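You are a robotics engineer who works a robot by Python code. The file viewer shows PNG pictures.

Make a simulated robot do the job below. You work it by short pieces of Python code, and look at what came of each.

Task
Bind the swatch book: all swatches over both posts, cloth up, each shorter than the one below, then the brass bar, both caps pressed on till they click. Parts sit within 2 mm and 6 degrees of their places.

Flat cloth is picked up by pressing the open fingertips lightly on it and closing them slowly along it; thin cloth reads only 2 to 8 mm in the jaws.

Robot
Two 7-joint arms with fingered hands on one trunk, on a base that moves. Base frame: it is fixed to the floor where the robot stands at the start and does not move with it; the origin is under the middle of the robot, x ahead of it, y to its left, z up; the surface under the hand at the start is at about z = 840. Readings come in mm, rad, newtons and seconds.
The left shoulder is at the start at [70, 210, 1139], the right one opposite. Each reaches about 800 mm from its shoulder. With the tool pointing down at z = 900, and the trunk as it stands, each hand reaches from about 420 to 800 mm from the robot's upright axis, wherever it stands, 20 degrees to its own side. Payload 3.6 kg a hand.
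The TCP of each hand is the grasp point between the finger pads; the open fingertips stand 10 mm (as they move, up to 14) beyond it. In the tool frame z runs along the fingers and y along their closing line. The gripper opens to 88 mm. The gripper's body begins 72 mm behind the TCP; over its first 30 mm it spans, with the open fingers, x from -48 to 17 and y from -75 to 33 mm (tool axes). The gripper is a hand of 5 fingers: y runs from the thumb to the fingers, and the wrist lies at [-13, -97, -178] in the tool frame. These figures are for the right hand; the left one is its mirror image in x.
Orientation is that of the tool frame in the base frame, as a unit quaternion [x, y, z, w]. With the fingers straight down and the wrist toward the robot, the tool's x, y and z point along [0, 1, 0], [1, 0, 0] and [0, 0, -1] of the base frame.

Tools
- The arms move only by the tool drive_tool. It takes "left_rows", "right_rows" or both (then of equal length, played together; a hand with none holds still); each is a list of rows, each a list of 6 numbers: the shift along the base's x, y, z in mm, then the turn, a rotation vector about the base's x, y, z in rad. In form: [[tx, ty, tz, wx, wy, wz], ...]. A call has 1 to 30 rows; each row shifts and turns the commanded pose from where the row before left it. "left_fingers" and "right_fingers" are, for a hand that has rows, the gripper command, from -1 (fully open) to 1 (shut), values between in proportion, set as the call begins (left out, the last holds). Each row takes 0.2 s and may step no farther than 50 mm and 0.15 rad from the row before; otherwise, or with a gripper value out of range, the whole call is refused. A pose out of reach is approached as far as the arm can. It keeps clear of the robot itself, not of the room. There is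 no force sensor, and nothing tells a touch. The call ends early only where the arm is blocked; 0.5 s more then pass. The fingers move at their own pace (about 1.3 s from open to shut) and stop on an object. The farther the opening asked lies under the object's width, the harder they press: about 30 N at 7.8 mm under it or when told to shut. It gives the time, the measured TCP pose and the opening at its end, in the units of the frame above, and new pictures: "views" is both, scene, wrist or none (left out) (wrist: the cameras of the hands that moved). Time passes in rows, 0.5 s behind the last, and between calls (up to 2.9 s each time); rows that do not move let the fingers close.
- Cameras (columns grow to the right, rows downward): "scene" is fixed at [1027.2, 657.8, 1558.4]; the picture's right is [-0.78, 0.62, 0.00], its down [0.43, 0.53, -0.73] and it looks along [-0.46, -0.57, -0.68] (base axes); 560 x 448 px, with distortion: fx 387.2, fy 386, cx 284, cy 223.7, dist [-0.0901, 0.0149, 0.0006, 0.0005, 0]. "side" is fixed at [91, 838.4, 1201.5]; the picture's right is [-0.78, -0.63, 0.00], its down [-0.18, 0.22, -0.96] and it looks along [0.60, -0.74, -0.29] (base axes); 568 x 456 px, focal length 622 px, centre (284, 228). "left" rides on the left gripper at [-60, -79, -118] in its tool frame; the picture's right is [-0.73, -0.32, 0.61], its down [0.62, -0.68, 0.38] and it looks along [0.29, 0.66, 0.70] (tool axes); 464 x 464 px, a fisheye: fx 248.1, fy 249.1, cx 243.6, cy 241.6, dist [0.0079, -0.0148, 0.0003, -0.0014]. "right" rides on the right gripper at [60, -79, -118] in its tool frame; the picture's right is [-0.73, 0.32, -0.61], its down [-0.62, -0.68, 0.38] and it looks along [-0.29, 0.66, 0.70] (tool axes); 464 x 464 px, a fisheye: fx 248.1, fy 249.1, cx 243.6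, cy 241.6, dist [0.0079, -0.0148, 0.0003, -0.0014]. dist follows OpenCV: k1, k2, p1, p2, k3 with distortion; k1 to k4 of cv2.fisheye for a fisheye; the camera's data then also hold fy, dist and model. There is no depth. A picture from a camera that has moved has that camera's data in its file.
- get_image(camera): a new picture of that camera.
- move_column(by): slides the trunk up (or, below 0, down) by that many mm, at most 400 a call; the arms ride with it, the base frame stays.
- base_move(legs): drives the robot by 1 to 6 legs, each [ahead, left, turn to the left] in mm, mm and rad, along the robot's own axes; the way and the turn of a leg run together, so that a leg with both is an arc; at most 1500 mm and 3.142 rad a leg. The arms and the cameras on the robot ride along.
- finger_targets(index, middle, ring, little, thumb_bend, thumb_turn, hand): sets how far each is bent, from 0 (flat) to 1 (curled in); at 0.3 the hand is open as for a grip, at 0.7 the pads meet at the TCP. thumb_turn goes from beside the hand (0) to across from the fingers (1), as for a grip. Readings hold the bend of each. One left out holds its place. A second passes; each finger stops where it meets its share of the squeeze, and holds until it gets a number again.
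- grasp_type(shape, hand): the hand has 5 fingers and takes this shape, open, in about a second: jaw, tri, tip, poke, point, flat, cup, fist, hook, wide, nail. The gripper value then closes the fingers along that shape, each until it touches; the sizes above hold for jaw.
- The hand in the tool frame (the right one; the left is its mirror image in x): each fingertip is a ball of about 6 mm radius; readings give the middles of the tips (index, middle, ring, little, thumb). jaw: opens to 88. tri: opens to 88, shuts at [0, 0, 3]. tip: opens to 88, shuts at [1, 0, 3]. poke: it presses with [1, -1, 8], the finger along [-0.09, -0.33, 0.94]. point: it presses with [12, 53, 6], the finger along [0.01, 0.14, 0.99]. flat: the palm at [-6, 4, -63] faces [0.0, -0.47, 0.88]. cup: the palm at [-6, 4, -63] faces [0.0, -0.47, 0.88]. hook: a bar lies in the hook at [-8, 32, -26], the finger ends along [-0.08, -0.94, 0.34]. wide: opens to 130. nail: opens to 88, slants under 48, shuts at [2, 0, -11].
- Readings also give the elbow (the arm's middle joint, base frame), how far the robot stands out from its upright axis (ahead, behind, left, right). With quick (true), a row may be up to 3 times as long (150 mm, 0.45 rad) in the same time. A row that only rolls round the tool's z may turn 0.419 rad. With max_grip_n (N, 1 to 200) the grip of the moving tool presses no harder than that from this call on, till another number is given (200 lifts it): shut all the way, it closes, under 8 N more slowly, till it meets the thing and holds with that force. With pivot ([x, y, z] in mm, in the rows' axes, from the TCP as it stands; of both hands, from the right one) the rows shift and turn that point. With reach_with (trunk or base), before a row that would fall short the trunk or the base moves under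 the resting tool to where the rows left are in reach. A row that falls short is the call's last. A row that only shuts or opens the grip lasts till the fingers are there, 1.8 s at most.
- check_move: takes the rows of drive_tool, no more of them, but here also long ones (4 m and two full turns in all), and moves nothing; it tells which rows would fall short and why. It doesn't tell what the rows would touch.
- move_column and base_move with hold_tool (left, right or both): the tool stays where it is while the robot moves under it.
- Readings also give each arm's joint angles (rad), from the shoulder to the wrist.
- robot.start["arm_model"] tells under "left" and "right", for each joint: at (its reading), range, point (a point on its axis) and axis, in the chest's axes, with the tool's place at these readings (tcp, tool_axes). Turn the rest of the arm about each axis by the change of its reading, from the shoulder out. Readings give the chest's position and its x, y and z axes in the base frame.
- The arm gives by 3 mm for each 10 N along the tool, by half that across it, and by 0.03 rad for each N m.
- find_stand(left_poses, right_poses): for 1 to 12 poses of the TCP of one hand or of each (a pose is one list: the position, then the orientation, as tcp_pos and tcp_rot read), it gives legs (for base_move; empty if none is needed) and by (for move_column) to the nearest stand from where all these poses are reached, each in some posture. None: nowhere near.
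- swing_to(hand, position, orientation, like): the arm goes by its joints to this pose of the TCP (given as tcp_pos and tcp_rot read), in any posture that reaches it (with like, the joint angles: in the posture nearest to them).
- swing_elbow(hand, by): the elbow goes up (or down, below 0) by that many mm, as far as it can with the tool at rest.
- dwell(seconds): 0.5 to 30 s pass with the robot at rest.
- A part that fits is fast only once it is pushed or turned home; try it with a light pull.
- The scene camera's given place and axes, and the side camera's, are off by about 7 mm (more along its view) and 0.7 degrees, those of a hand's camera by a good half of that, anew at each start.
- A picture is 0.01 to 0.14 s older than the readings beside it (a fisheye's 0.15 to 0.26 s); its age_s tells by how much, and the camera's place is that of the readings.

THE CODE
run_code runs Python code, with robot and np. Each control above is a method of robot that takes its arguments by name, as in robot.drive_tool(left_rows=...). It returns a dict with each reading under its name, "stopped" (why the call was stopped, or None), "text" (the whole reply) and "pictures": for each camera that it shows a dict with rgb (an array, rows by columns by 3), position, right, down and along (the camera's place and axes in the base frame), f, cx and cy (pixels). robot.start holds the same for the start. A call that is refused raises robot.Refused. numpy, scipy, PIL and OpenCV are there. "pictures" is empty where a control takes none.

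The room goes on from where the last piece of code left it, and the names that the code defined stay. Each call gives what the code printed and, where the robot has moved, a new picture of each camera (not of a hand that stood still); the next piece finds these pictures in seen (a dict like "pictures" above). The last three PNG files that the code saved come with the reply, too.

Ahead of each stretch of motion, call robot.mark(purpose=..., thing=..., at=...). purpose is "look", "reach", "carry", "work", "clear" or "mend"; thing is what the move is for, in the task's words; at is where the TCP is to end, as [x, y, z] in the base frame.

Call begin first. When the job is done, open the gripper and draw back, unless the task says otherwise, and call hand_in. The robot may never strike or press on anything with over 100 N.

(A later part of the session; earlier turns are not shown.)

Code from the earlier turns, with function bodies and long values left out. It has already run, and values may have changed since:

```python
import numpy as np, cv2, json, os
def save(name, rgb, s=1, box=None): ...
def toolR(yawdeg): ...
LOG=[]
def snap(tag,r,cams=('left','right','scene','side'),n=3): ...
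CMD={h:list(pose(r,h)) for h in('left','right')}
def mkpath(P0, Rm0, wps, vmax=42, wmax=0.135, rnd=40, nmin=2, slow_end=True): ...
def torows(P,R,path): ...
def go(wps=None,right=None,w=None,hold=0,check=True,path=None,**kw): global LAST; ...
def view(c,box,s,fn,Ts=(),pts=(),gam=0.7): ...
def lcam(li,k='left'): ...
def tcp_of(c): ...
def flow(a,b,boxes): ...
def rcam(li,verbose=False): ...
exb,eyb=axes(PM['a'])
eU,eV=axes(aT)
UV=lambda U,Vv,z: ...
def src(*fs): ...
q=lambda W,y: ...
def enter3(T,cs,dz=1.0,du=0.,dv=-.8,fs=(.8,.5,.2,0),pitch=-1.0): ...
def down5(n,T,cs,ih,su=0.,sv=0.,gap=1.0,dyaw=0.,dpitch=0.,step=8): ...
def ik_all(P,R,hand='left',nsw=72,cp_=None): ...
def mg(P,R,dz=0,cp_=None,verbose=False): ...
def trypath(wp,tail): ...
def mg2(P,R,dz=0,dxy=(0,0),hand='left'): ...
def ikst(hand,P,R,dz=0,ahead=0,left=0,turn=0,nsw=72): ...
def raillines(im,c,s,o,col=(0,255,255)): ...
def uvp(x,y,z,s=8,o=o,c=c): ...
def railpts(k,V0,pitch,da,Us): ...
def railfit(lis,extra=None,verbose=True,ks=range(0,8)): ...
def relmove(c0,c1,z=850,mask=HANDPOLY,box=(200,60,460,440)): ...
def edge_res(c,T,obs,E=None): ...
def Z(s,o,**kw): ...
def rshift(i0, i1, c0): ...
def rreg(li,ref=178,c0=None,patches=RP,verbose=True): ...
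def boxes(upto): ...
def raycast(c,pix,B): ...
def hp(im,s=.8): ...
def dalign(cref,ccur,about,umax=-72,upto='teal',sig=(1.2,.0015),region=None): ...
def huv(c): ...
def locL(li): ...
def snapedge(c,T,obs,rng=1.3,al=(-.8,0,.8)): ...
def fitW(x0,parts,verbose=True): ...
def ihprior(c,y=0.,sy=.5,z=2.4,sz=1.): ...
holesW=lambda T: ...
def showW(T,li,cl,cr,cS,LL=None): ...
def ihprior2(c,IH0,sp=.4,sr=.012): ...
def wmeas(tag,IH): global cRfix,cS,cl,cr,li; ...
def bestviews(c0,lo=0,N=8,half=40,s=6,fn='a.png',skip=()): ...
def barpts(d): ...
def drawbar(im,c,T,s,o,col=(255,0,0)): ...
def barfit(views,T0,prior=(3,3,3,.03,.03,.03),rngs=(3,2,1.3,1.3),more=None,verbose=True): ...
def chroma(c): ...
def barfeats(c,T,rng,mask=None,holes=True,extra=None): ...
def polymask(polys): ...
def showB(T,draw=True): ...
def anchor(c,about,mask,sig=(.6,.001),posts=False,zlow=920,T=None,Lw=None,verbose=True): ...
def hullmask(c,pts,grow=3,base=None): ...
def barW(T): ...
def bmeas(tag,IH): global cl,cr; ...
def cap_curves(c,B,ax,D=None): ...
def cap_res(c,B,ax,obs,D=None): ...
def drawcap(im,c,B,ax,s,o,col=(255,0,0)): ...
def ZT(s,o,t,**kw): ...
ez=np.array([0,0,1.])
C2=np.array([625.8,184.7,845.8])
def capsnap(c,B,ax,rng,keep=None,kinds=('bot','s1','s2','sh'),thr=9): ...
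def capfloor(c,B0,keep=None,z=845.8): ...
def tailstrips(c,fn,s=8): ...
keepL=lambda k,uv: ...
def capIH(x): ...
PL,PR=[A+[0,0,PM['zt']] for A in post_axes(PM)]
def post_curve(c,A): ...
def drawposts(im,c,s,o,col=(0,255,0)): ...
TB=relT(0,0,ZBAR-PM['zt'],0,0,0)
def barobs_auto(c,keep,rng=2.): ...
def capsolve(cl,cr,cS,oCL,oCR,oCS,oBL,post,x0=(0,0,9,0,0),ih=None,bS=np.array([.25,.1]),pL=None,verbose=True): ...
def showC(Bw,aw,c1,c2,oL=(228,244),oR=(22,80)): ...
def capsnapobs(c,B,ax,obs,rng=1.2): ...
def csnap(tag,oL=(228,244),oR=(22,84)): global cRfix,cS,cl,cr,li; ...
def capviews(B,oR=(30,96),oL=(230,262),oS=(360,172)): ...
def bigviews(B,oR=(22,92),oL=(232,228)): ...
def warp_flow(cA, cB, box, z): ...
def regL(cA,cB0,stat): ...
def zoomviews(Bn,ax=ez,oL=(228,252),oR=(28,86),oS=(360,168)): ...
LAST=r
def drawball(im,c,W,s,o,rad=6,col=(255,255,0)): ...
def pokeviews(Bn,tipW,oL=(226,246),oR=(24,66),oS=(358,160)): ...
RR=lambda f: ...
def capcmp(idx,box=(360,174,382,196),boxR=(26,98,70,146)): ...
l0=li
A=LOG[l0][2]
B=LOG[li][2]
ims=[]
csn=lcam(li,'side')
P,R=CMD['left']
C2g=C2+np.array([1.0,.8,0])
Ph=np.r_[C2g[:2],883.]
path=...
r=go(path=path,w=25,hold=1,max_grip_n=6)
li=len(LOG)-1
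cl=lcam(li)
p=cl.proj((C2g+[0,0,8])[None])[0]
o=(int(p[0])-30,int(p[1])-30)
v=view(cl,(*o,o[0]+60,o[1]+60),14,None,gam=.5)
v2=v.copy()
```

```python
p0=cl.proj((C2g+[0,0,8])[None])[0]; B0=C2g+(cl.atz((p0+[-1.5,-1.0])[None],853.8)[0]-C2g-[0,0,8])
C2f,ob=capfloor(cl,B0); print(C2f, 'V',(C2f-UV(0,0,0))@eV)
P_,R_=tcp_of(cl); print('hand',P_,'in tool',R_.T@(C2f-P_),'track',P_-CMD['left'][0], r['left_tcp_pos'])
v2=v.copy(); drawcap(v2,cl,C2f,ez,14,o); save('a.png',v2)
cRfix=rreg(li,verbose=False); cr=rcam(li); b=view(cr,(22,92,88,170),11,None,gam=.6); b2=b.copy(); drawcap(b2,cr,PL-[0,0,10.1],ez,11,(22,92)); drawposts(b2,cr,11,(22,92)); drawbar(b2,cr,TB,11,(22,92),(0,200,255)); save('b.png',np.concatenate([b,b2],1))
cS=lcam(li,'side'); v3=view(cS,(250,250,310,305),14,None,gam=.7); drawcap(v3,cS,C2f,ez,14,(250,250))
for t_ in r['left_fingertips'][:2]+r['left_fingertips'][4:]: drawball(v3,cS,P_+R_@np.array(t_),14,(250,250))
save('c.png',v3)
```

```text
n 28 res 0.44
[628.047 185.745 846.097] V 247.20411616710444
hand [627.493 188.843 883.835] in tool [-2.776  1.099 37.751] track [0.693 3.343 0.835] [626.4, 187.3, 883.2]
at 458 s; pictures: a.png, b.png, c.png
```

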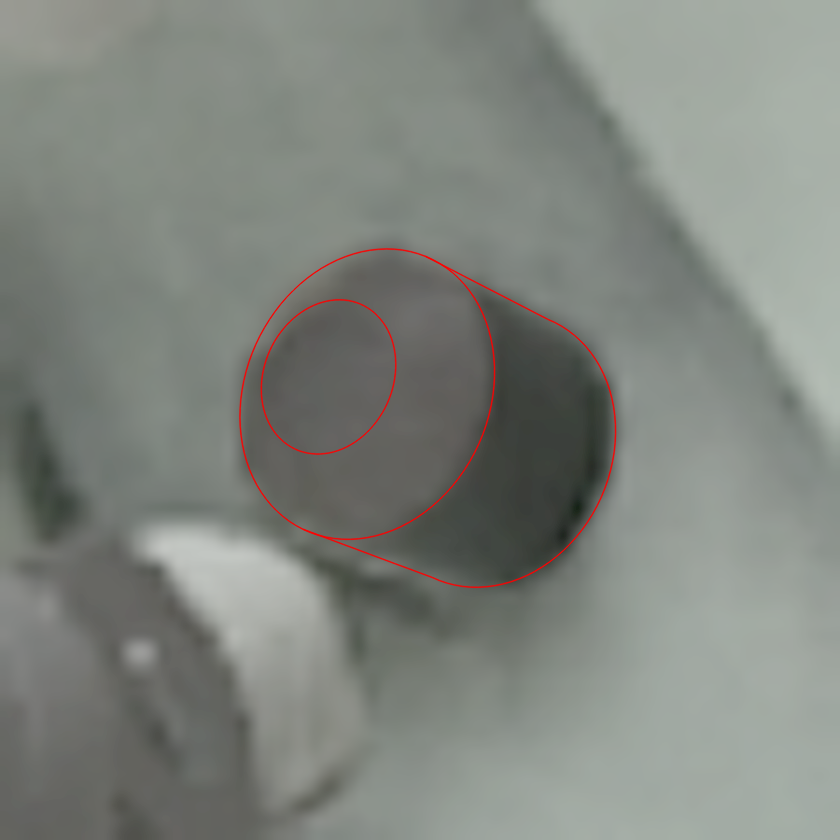

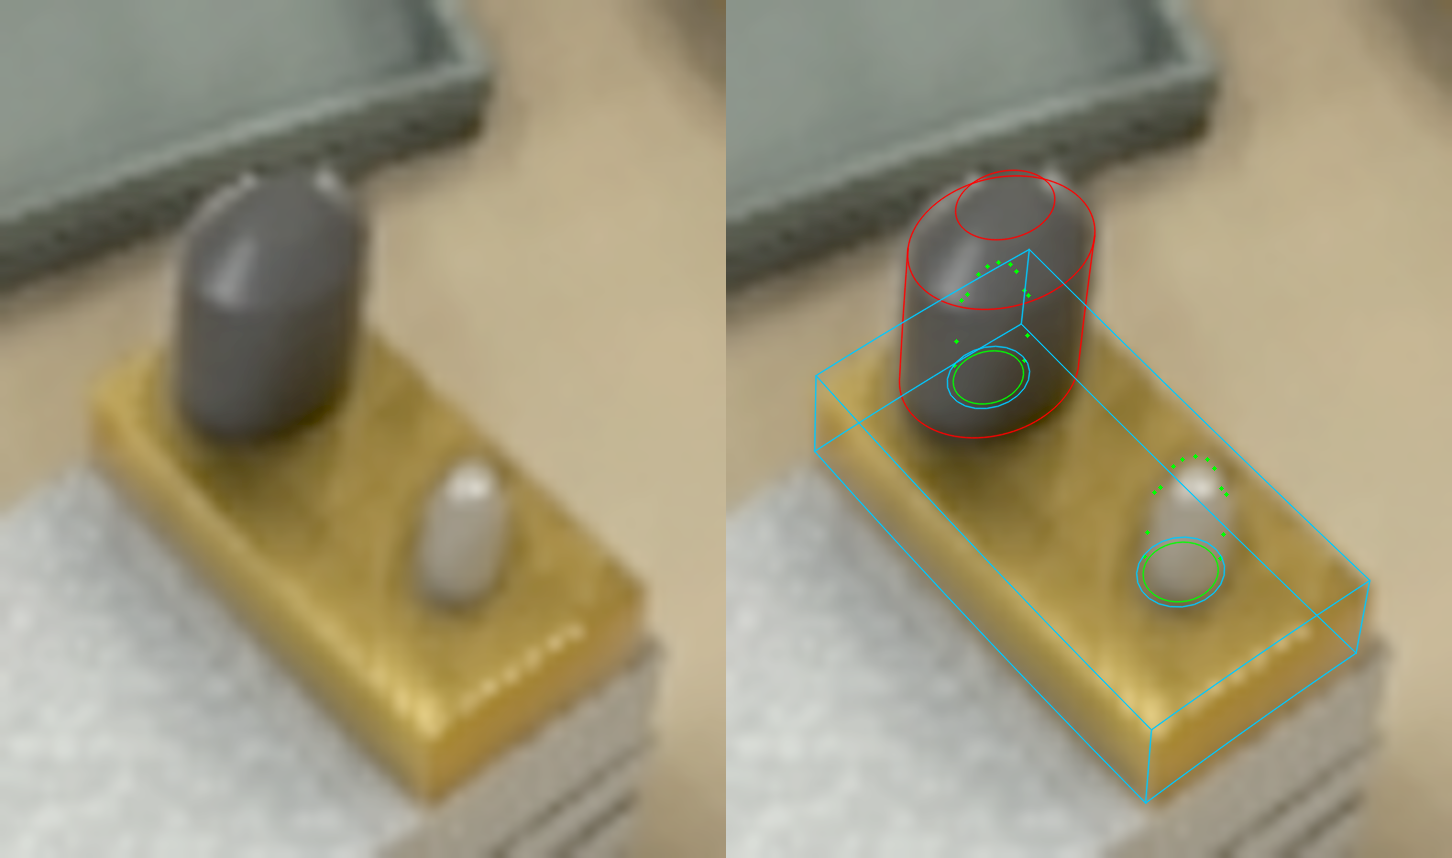

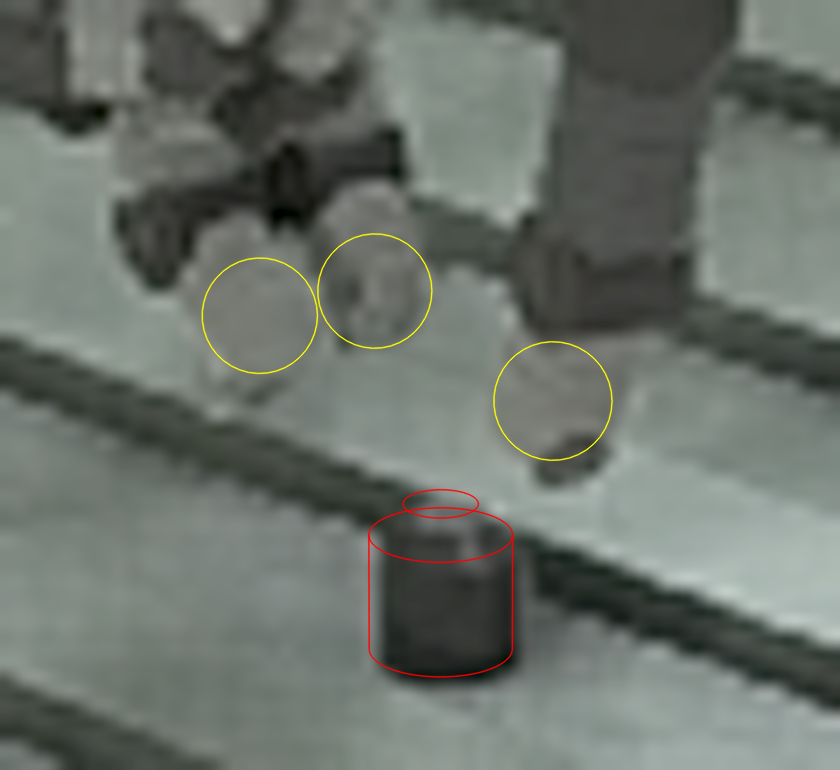

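```python
P,R=CMD['left']; Pc=P+R@np.array([-2.3,.6,24.6]); print(Pc)
r=go(path=[(P+(Pc-P)*np.array([min(1,f*1.8),min(1,f*1.8),f]),R) for f in (.28,.58,.83,1)],hold=1)
snap('at_cap2',r,('left','side')); li=len(LOG)-1; cl=lcam(li); P_,R_=tcp_of(cl)
C2h,ob=capfloor(cl,C2f); print(C2h,'hand',P_,'in tool',R_.T@(C2h-P_),'track',P_-CMD['left'][0])
o=(222,244); v=view(cl,(*o,o[0]+64,o[1]+72),13,None,gam=.5); v2=v.copy(); drawcap(v2,cl,C2h,ez,13,o); save('a.png',np.concatenate([v,v2],1))
```

```text
[626.991 183.131 858.4  ]
t=459.7 left pos [625.2 182.3 860.2] cmd [626.99 183.13 858.4 ] yaw -10.14/-10.00 zaxis [-0.001 -0.006] w 24.9 stopped None
n 29 res 0.46
[626.849 184.621 845.934] hand [625.414 183.057 860.794] in tool [ 1.839  1.148 14.853] track [-1.578 -0.073  2.394]
at 460 s; pictures: scene, left, side, a.png
```

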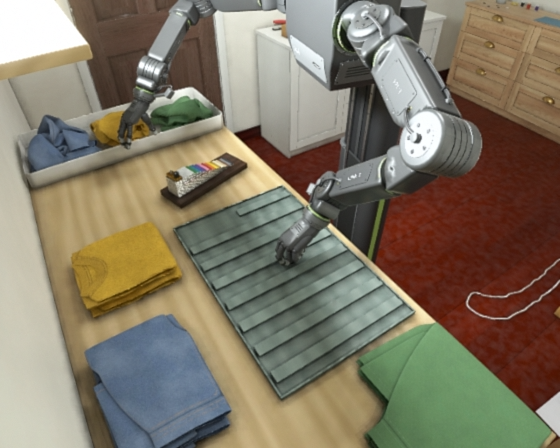

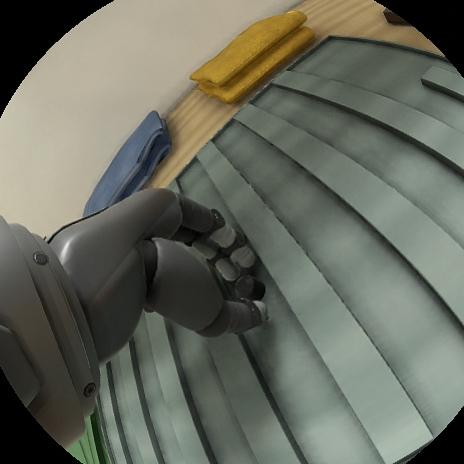

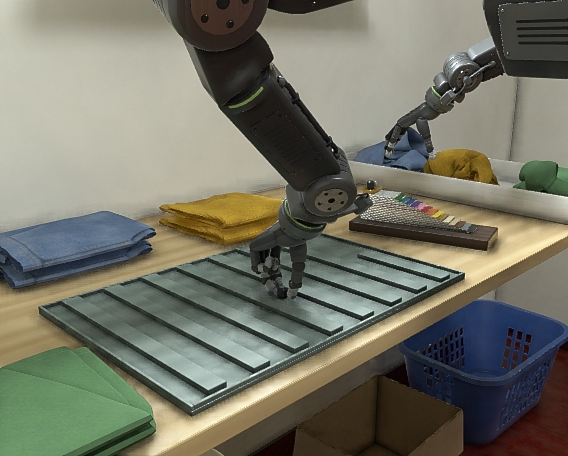

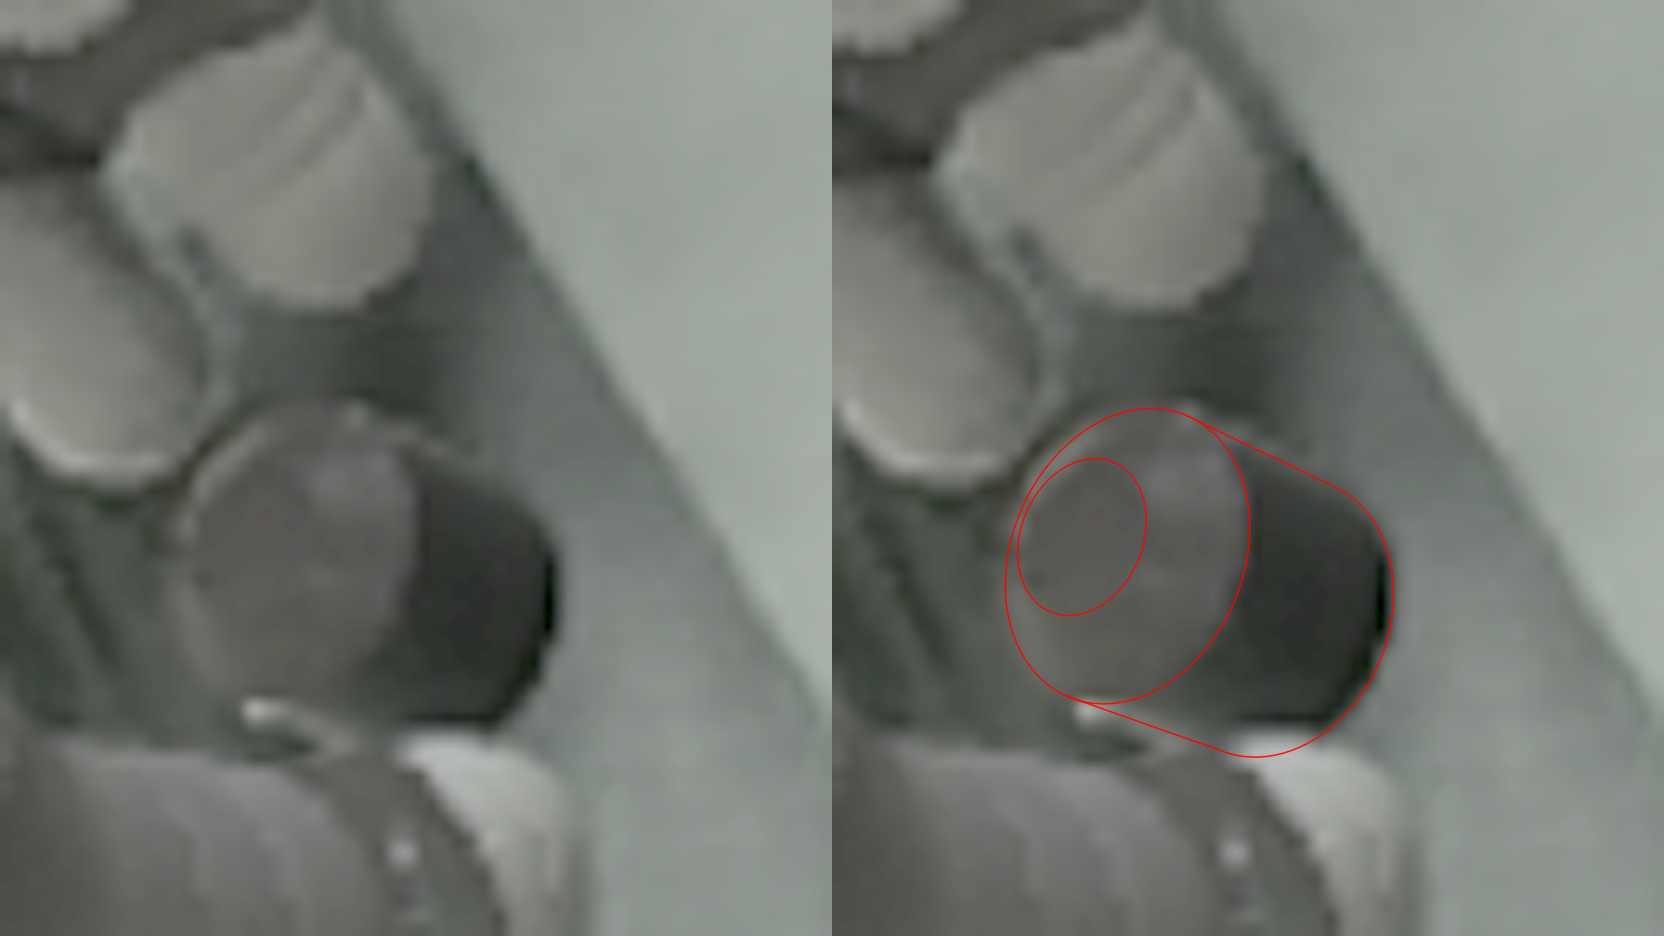

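```python
P,R=CMD['left']; Pc=P+R@np.array([1.8,.6,2.0])
r=go(path=[(Pc,R)],hold=5,w=8,max_grip_n=6)
print(r['left_gripper_width'],r['left_fingertips'])
snap('grip_cap2',r,('left','side')); li=len(LOG)-1; cl=lcam(li); P_,R_=tcp_of(cl)
v=view(cl,(*o,o[0]+64,o[1]+72),13,None,gam=.45); v2=v.copy(); Bq=P_+R_@np.array([0,1.2,13.2]); drawcap(v2,cl,Bq,ez,13,o); save('a.png',np.concatenate([v,v2],1)); print(P_)
```

```text
t=461.5 left pos [626.5 185.2 857.6] cmd [627.89 184.8  856.4 ] yaw -10.14/-10.00 zaxis [-0.002 -0.004] w 9.6 stopped None
9.6 [[-6.9, 11.6, 3.0], [7.0, 10.8, 3.0], [21.1, -5.0, -52.4], [31.5, -5.7, -57.8], [0.0, -11.6, 1.4]]
[624.706 185.722 856.386]
at 462 s; pictures: scene, left, side, a.png
```

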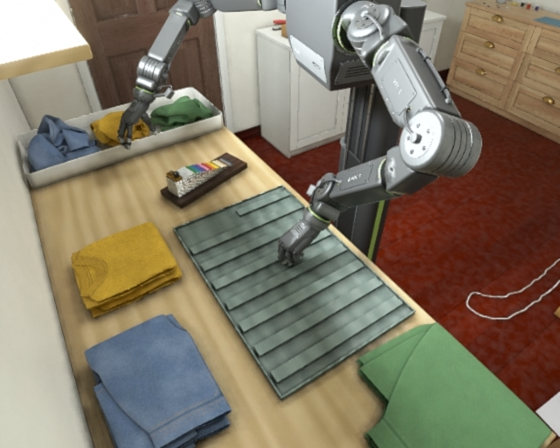

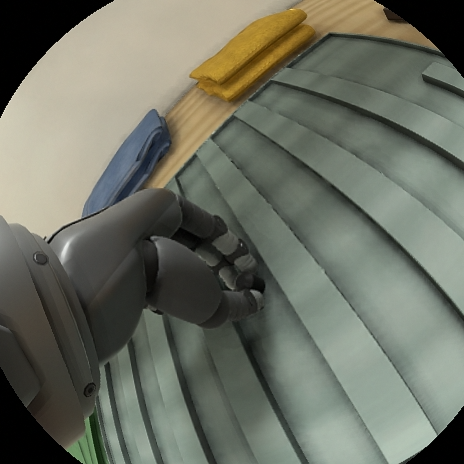

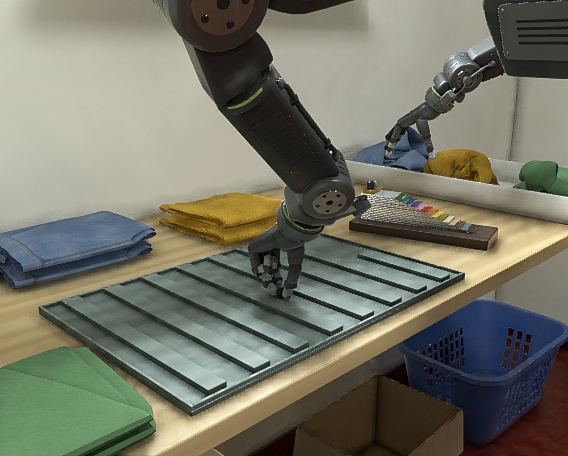

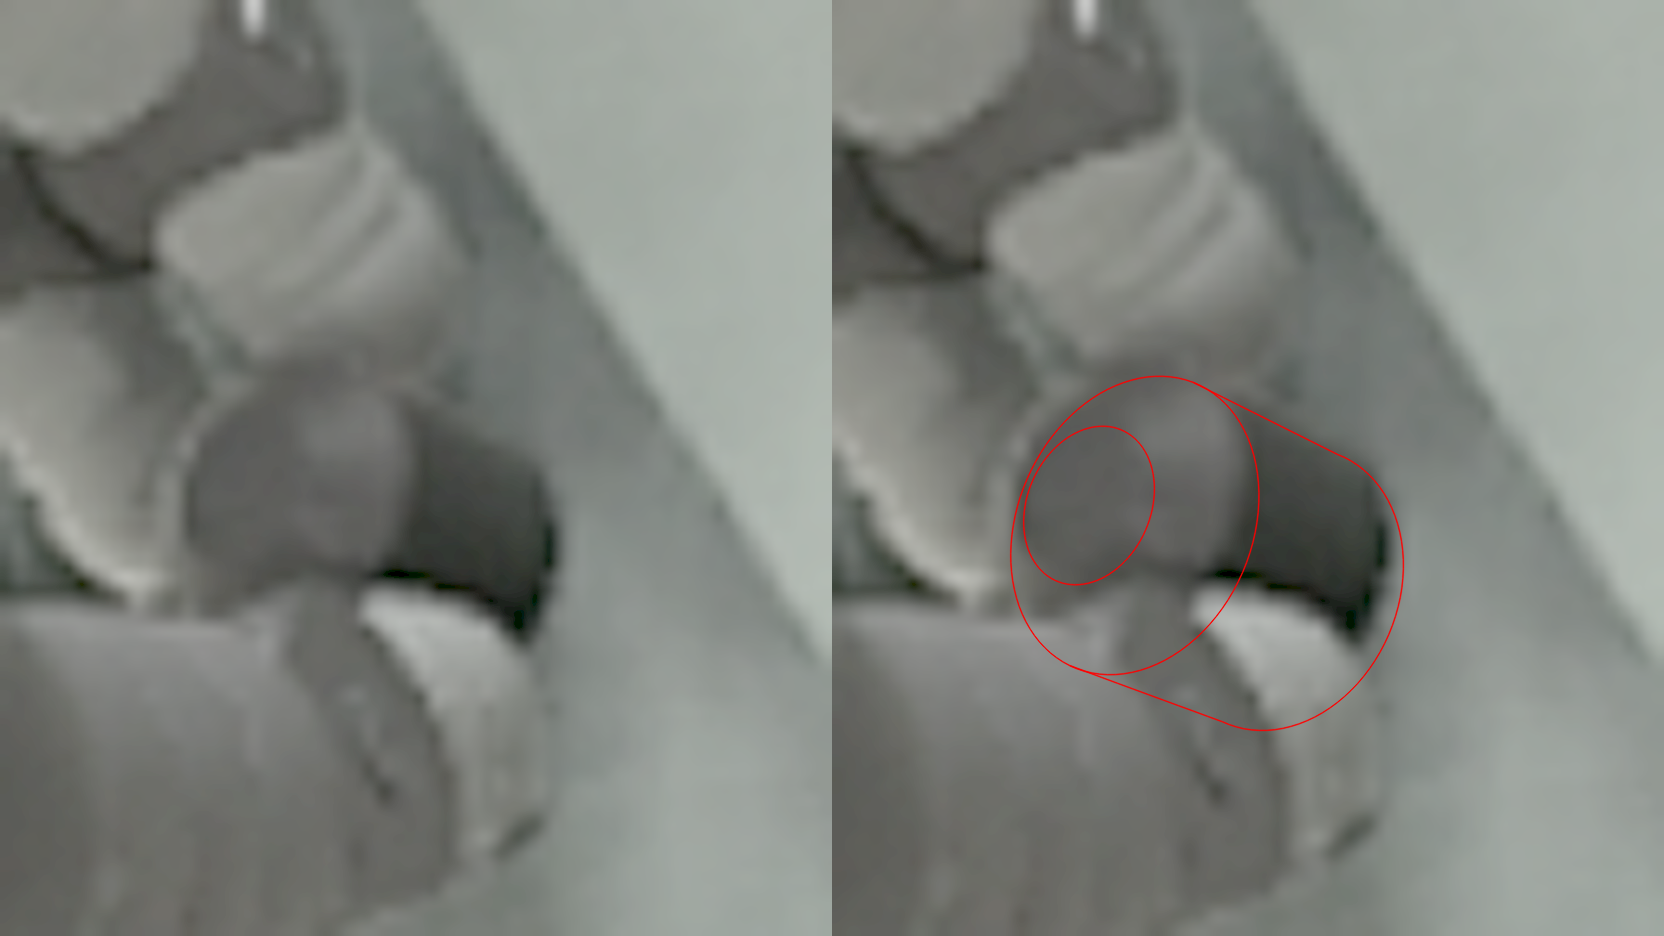

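```python
P,R=CMD['left']; xC2=np.array([0,1.8,12.3,0,0]); R2=toolR(-28)
Ph=PR+[0,0,8.5]-R2@xC2[:3]-np.array([-.6,.5,1.7]); print(Ph)
robot.mark(purpose='carry',thing='second cap, onto the right post',at=[float(v) for v in (Ph-[0,0,16]).round(1)])
path=[(P+[0,0,5],R)]+mkpath(P+[0,0,5],R,[(P+[0,-3,50],-11),(np.r_[P[:2]*.35+Ph[:2]*.65,980],-22),(Ph+[0,0,26],-28),(Ph,-28)],rnd=22,vmax=40)
print(len(path),np.round([p for p,_ in path[-7:]],1))
r=go(path=path,hold=1)
print(r['left_gripper_width'],r['left_fingertips'])
def csnap2(tag):
    global li,cRfix,cr,cl,cS
    snap(tag,LAST,('left','right','side')); li=len(LOG)-1; cRfix=rreg(li,verbose=False); cr=rcam(li); cl=lcam(li); cS=lcam(li,'side'); print('reading hand',huv(cl))
def zoom2(Bn,ax=ez,oL=(228,252),oR=(44,96),oS=(364,162),c1=None,c2=None):
    c1=c1 or cl; c2=c2 or cr
    a=view(c1,(*oL,oL[0]+56,oL[1]+66),14,None,gam=.45); b=view(c2,(*oR,oR[0]+50,oR[1]+66),14,None,gam=.45); save('a.png',np.concatenate([a,b],1))
    for B_,ax_ in ((Bn,ax),(PL-[0,0,10.1],ez)): drawcap(a,c1,B_,ax_,14,oL); drawcap(b,c2,B_,ax_,14,oR)
    drawposts(a,c1,14,oL); drawposts(b,c2,14,oR); drawbar(a,c1,TB,14,oL,(0,200,255)); drawbar(b,c2,TB,14,oR,(0,200,255)); save('b.png',np.concatenate([a,b],1))
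    o2=(oS[0]-.25,oS[1]-.1); s_=view(cS,(*oS,oS[0]+24,oS[1]+30),30,None,gam=.6); s2=s_.copy(); drawcap(s2,cS,Bn,ax,30,o2); drawposts(s2,cS,30,o2); save('c.png',np.concatenate([s_,s2],1))
csnap2('high_cap2'); P_,R_=tcp_of(cl); zoom2(P_+R_@xC2[:3])
```

```text
[ 728.147 -234.179  952.498]
15 [[ 686.3  -59.8  972.4]
 [ 695.7  -98.6  979.5]
 [ 705.2 -138.1  979.5]
 [ 714.6 -177.7  979.1]
 [ 724.1 -217.2  978.5]
 [ 728.1 -234.2  962.7]
 [ 728.1 -234.2  952.5]]
t=466.1 left pos [ 728.8 -234.4  952.8] cmd [ 728.15 -234.18  952.5 ] yaw -27.90/-28.00 zaxis [ 0.005 -0.004] w 11.1 stopped None
11.1 [[-6.9, 11.6, 3.0], [7.0, 10.8, 3.0], [21.0, -4.2, -55.1], [30.9, -4.3, -58.9], [0.0, -11.6, 1.4]]
reading hand [ -2.06 -12.33 953.39]
at 466 s; pictures: scene, left, side, a.png, b.png, c.png
```

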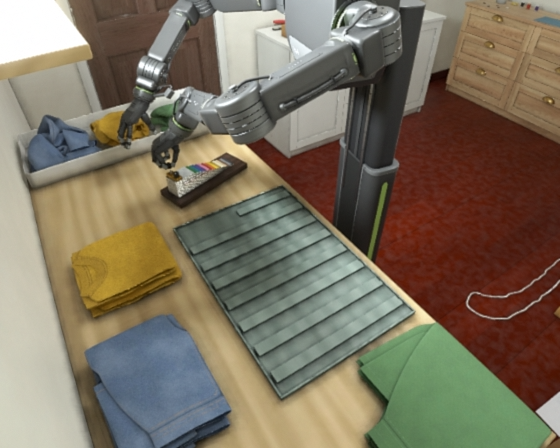

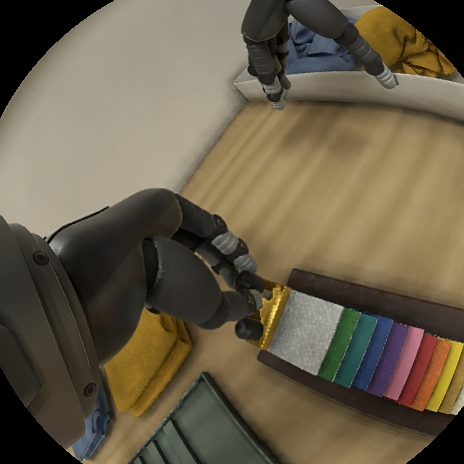

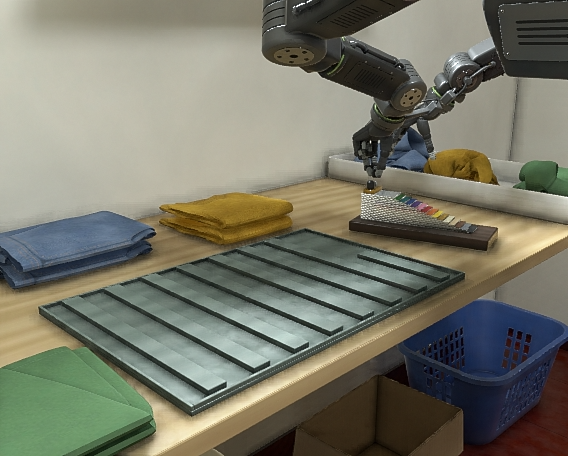

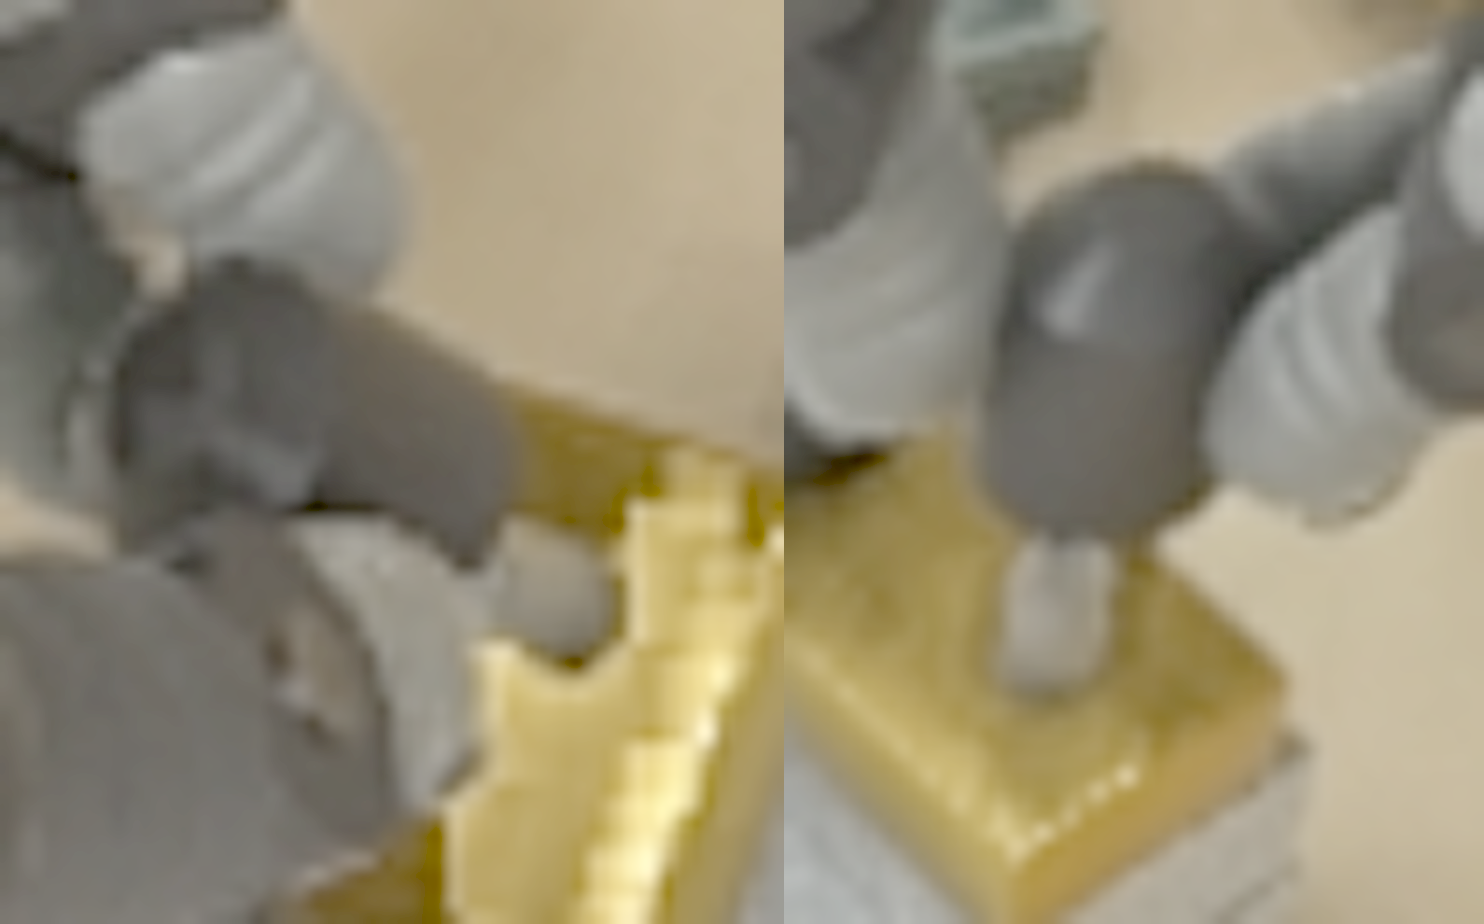

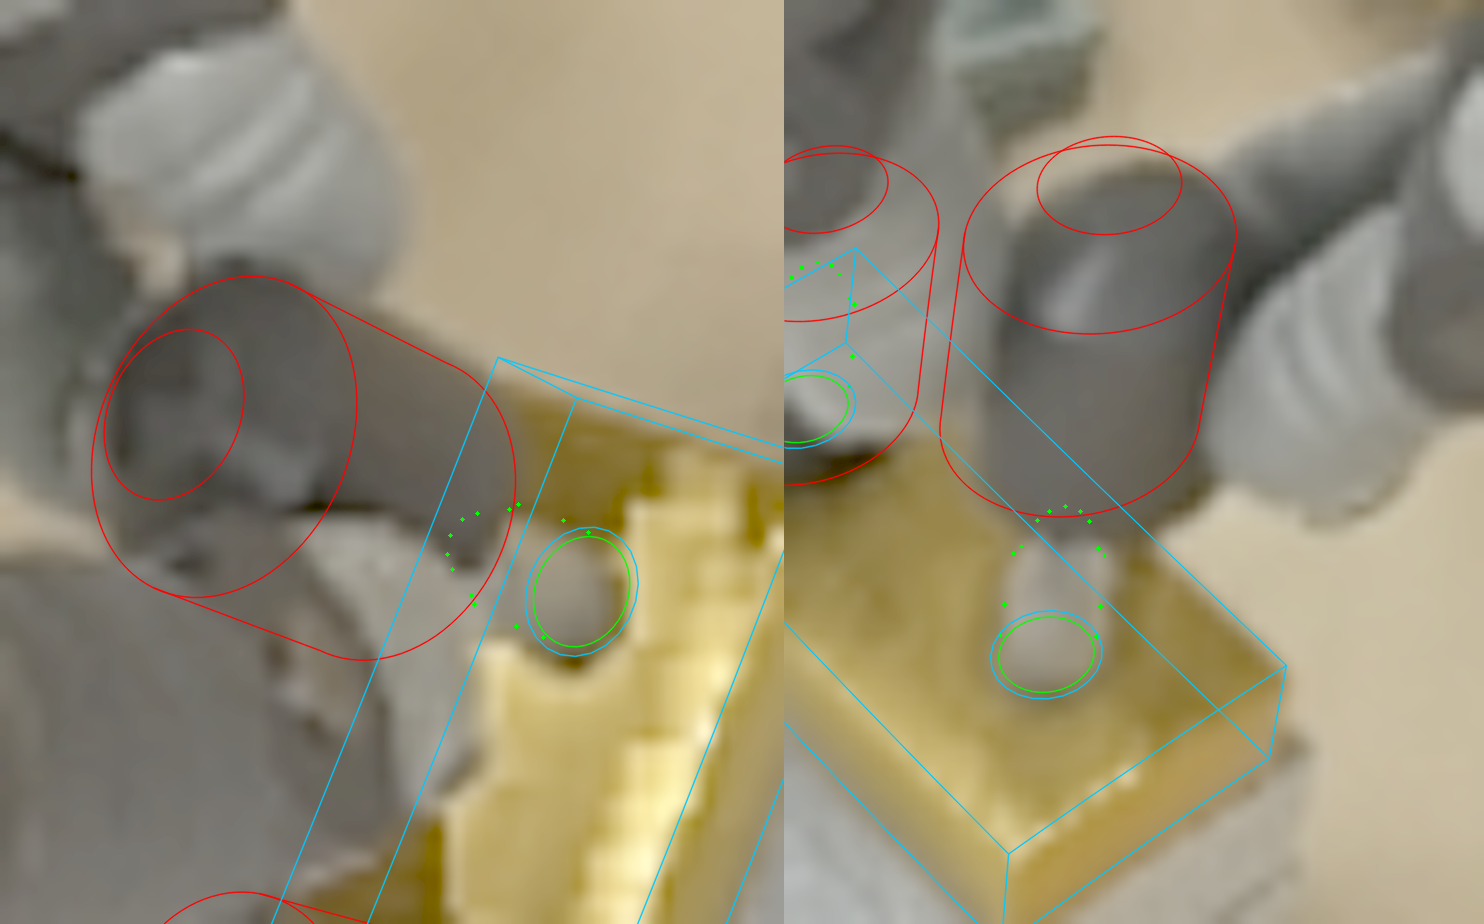

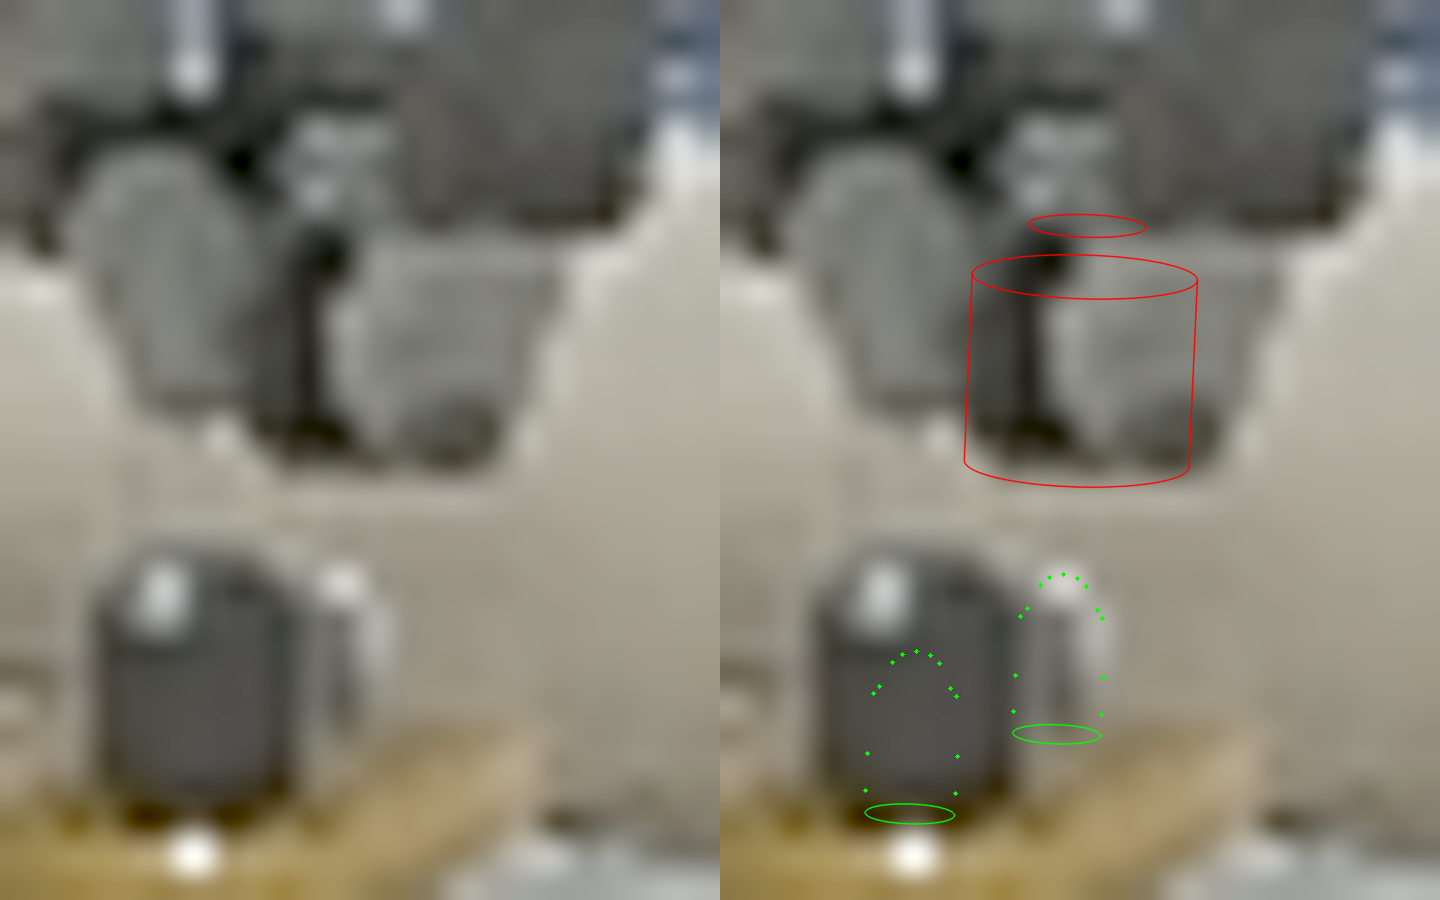

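```python
oL=(228,252); oR=(44,96)
B0=PR+[0,0,8]
oCL=capsnapobs(cl,B0,ez,Z(14,oL,side=[(330,295),(400,325),(460,358)],bot=[(515,420),(520,470),(505,520),(485,555)],sh=[(200,270),(245,255),(140,325),(112,400)]))
oCR=capsnapobs(cr,B0,ez,Z(14,oR,sh=[(236,225),(421,178)],top=[(366,160)],side=[(201,420)],bot=[(211,505),(256,532),(326,542),(386,522),(421,490)]))
oCR=[(k,p-np.array([.45,.5])) for k,p in oCR]
oCS=Z(30,(364,162),bot=[(300,470),(360,474)],side=[(245,420)])
oBL=Z(14,oL,far=[(560,392),(640,415),(720,445)])
Wb=PR-[0,0,11]; pL=[(Wb,cl.proj(Wb[None])[0]+np.array([-20,10])/14)]
x,xi,Bw,aw,c1,c2=capsolve(cl,cr,cS,oCL,oCR,oCS,oBL,PR,(0,0,8,0,0),ih=(xC2,np.array([1.5,1.5,1.5,4,4.])),pL=pL)
zoom2(Bw,aw,c1=c1,c2=c2)
```

```text
cap u,v,z,tilt u,v [-0.11 -1.68  7.22  0.74 -1.41] sig [0.38 0.27 0.35 3.11 1.74] cam [-0.06 -0.92  0.02 -0.11  0.09 -0.01]
     [-2.6  0.1 -0.5  0.3 -0.7  0.  -0.3 -0.9 -0.2  0.3  1.7]
     [ 0.5 -2.1 -1.7  0.6 -0.4 -1.2 -0.1 -0.3 -0.5]
     [ 1.   1.1 -0.3]
     [-0.2 -0.5  0. ]
     [1.9 0.9]
     [-0.1  0.7  0.3 -0.2  0.5]
in hand [-0.22  2.89 12.81 -0.75  1.86] hand [ -2.29 -13.22 953.4 ] track [-1.38 -0.15  0.9 ]
at 466 s; pictures: a.png, b.png, c.png
```

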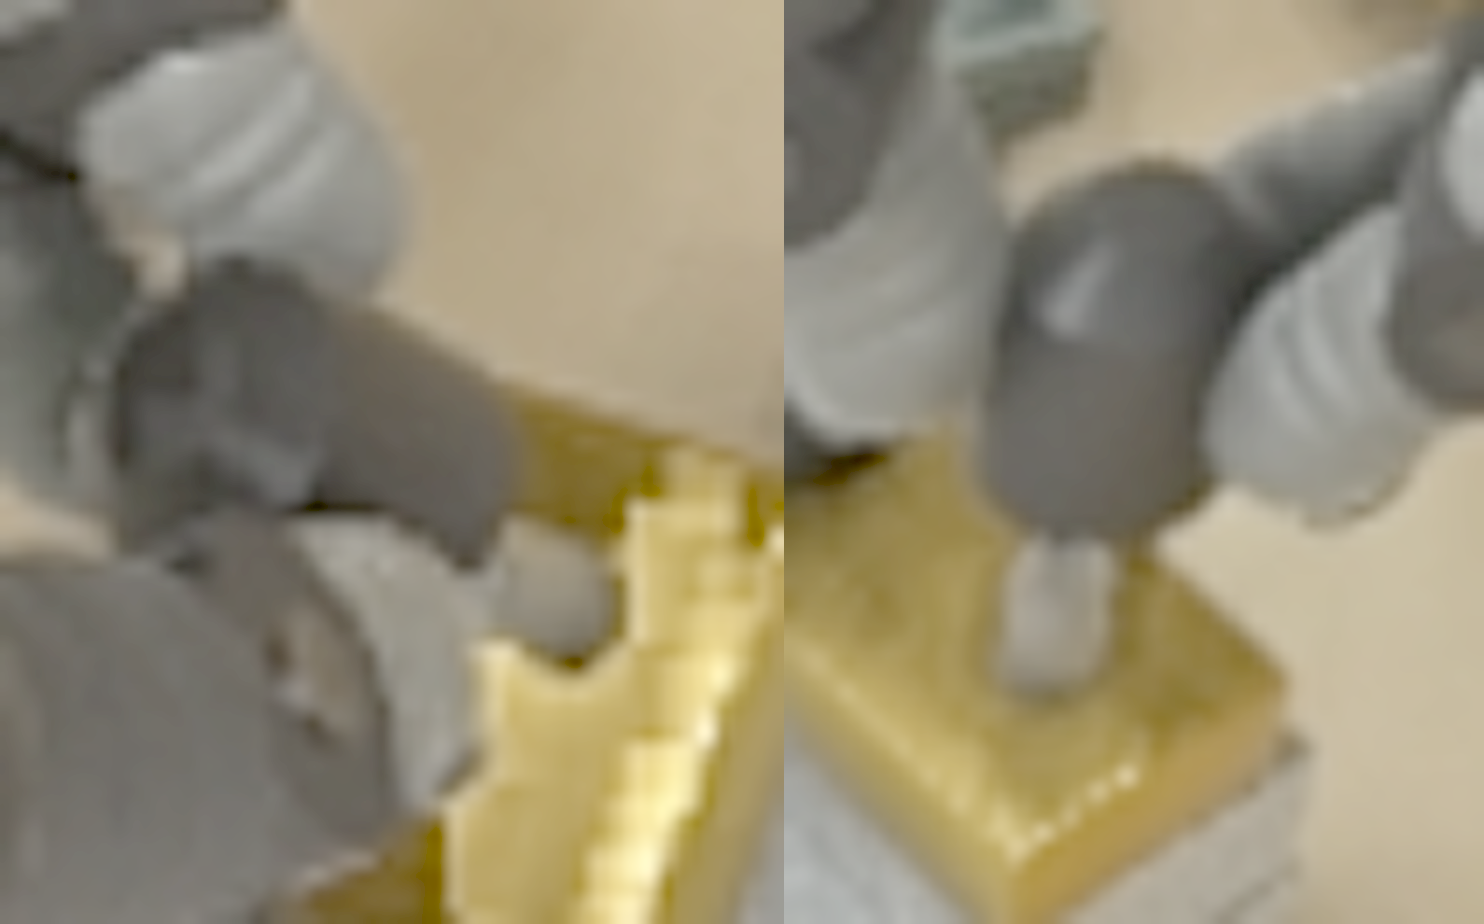

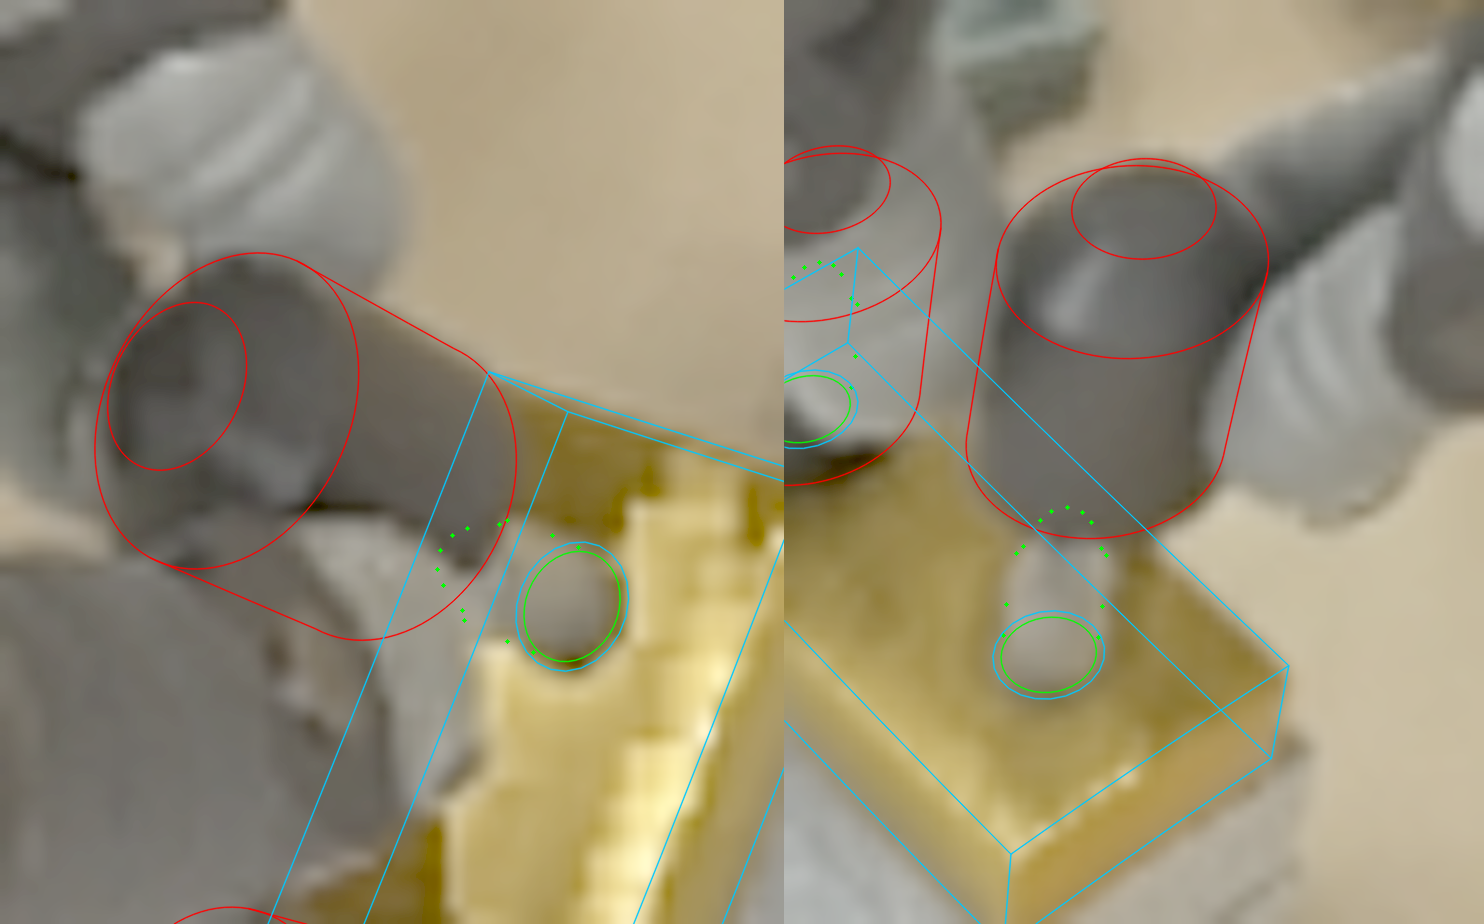

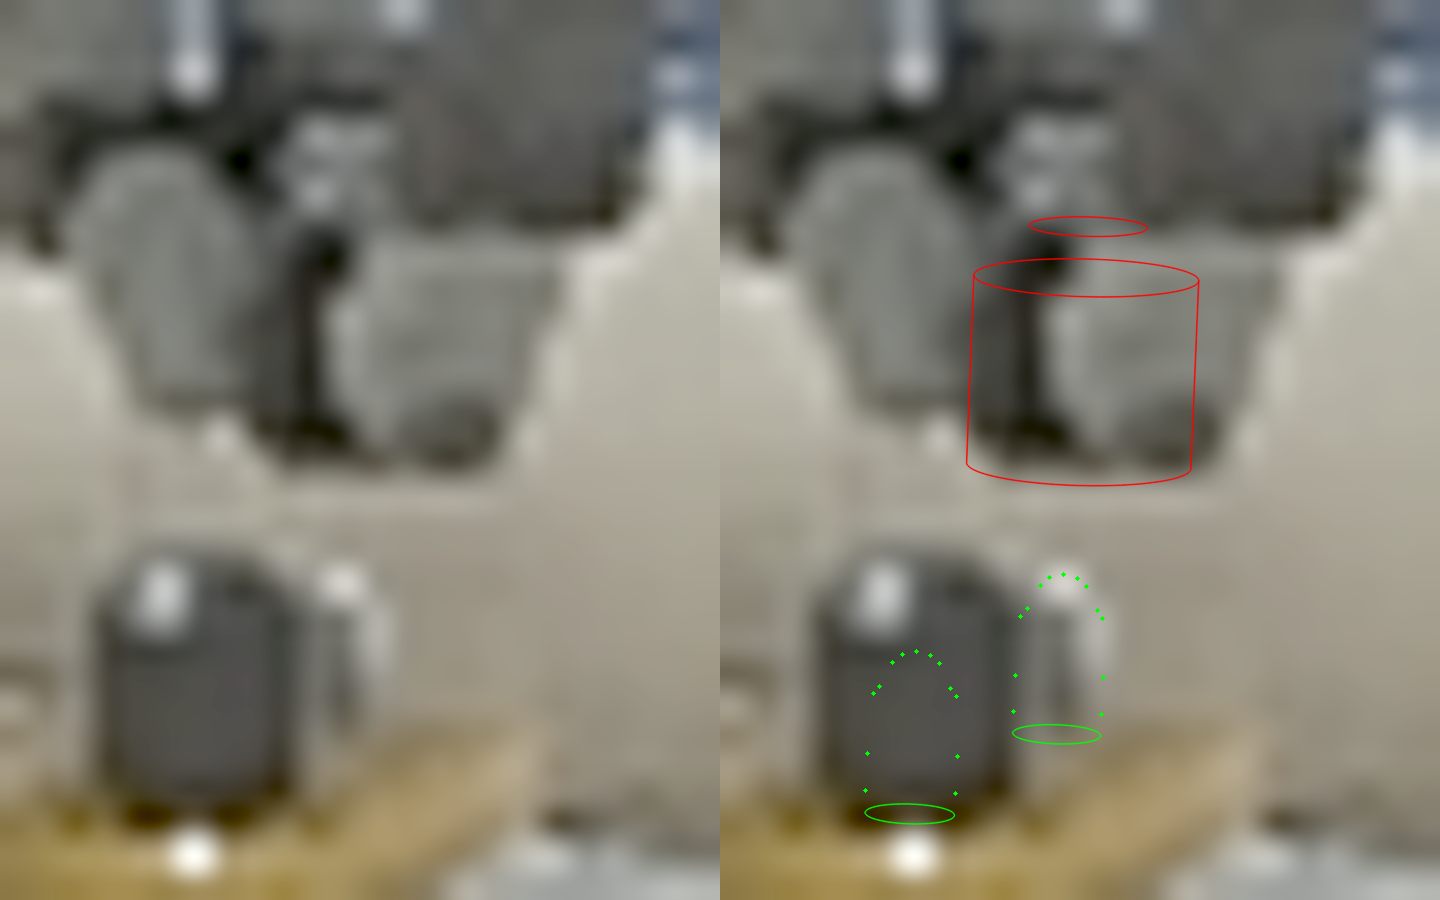

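```python
P,R=CMD['left']; d=1.4*eyb-.1*exb; xC2=xi.copy()
r=go(path=[(P+d*f-h*ez,R) for f,h in ((.6,1.5),(1,4.5),(1,8),(1,10))],hold=1)
print(r['left_gripper_width'],r['left_fingertips'])
csnap2('in_cap2'); zoom2(PR-[0,0,2],oR=(44,100),oS=(364,166))
```

```text
t=467.4 left pos [ 727.2 -233.3  943.9] cmd [ 727.79 -232.82  942.5 ] yaw -27.90/-28.00 zaxis [ 0.005 -0.004] w 11.1 stopped None
11.1 [[-6.9, 11.6, 3.0], [7.0, 10.8, 3.0], [21.0, -4.2, -55.1], [30.9, -4.3, -58.9], [0.0, -11.6, 1.4]]
reading hand [ -1.97  -9.92 943.73]
at 467 s; pictures: scene, left, side, a.png, b.png, c.png
```

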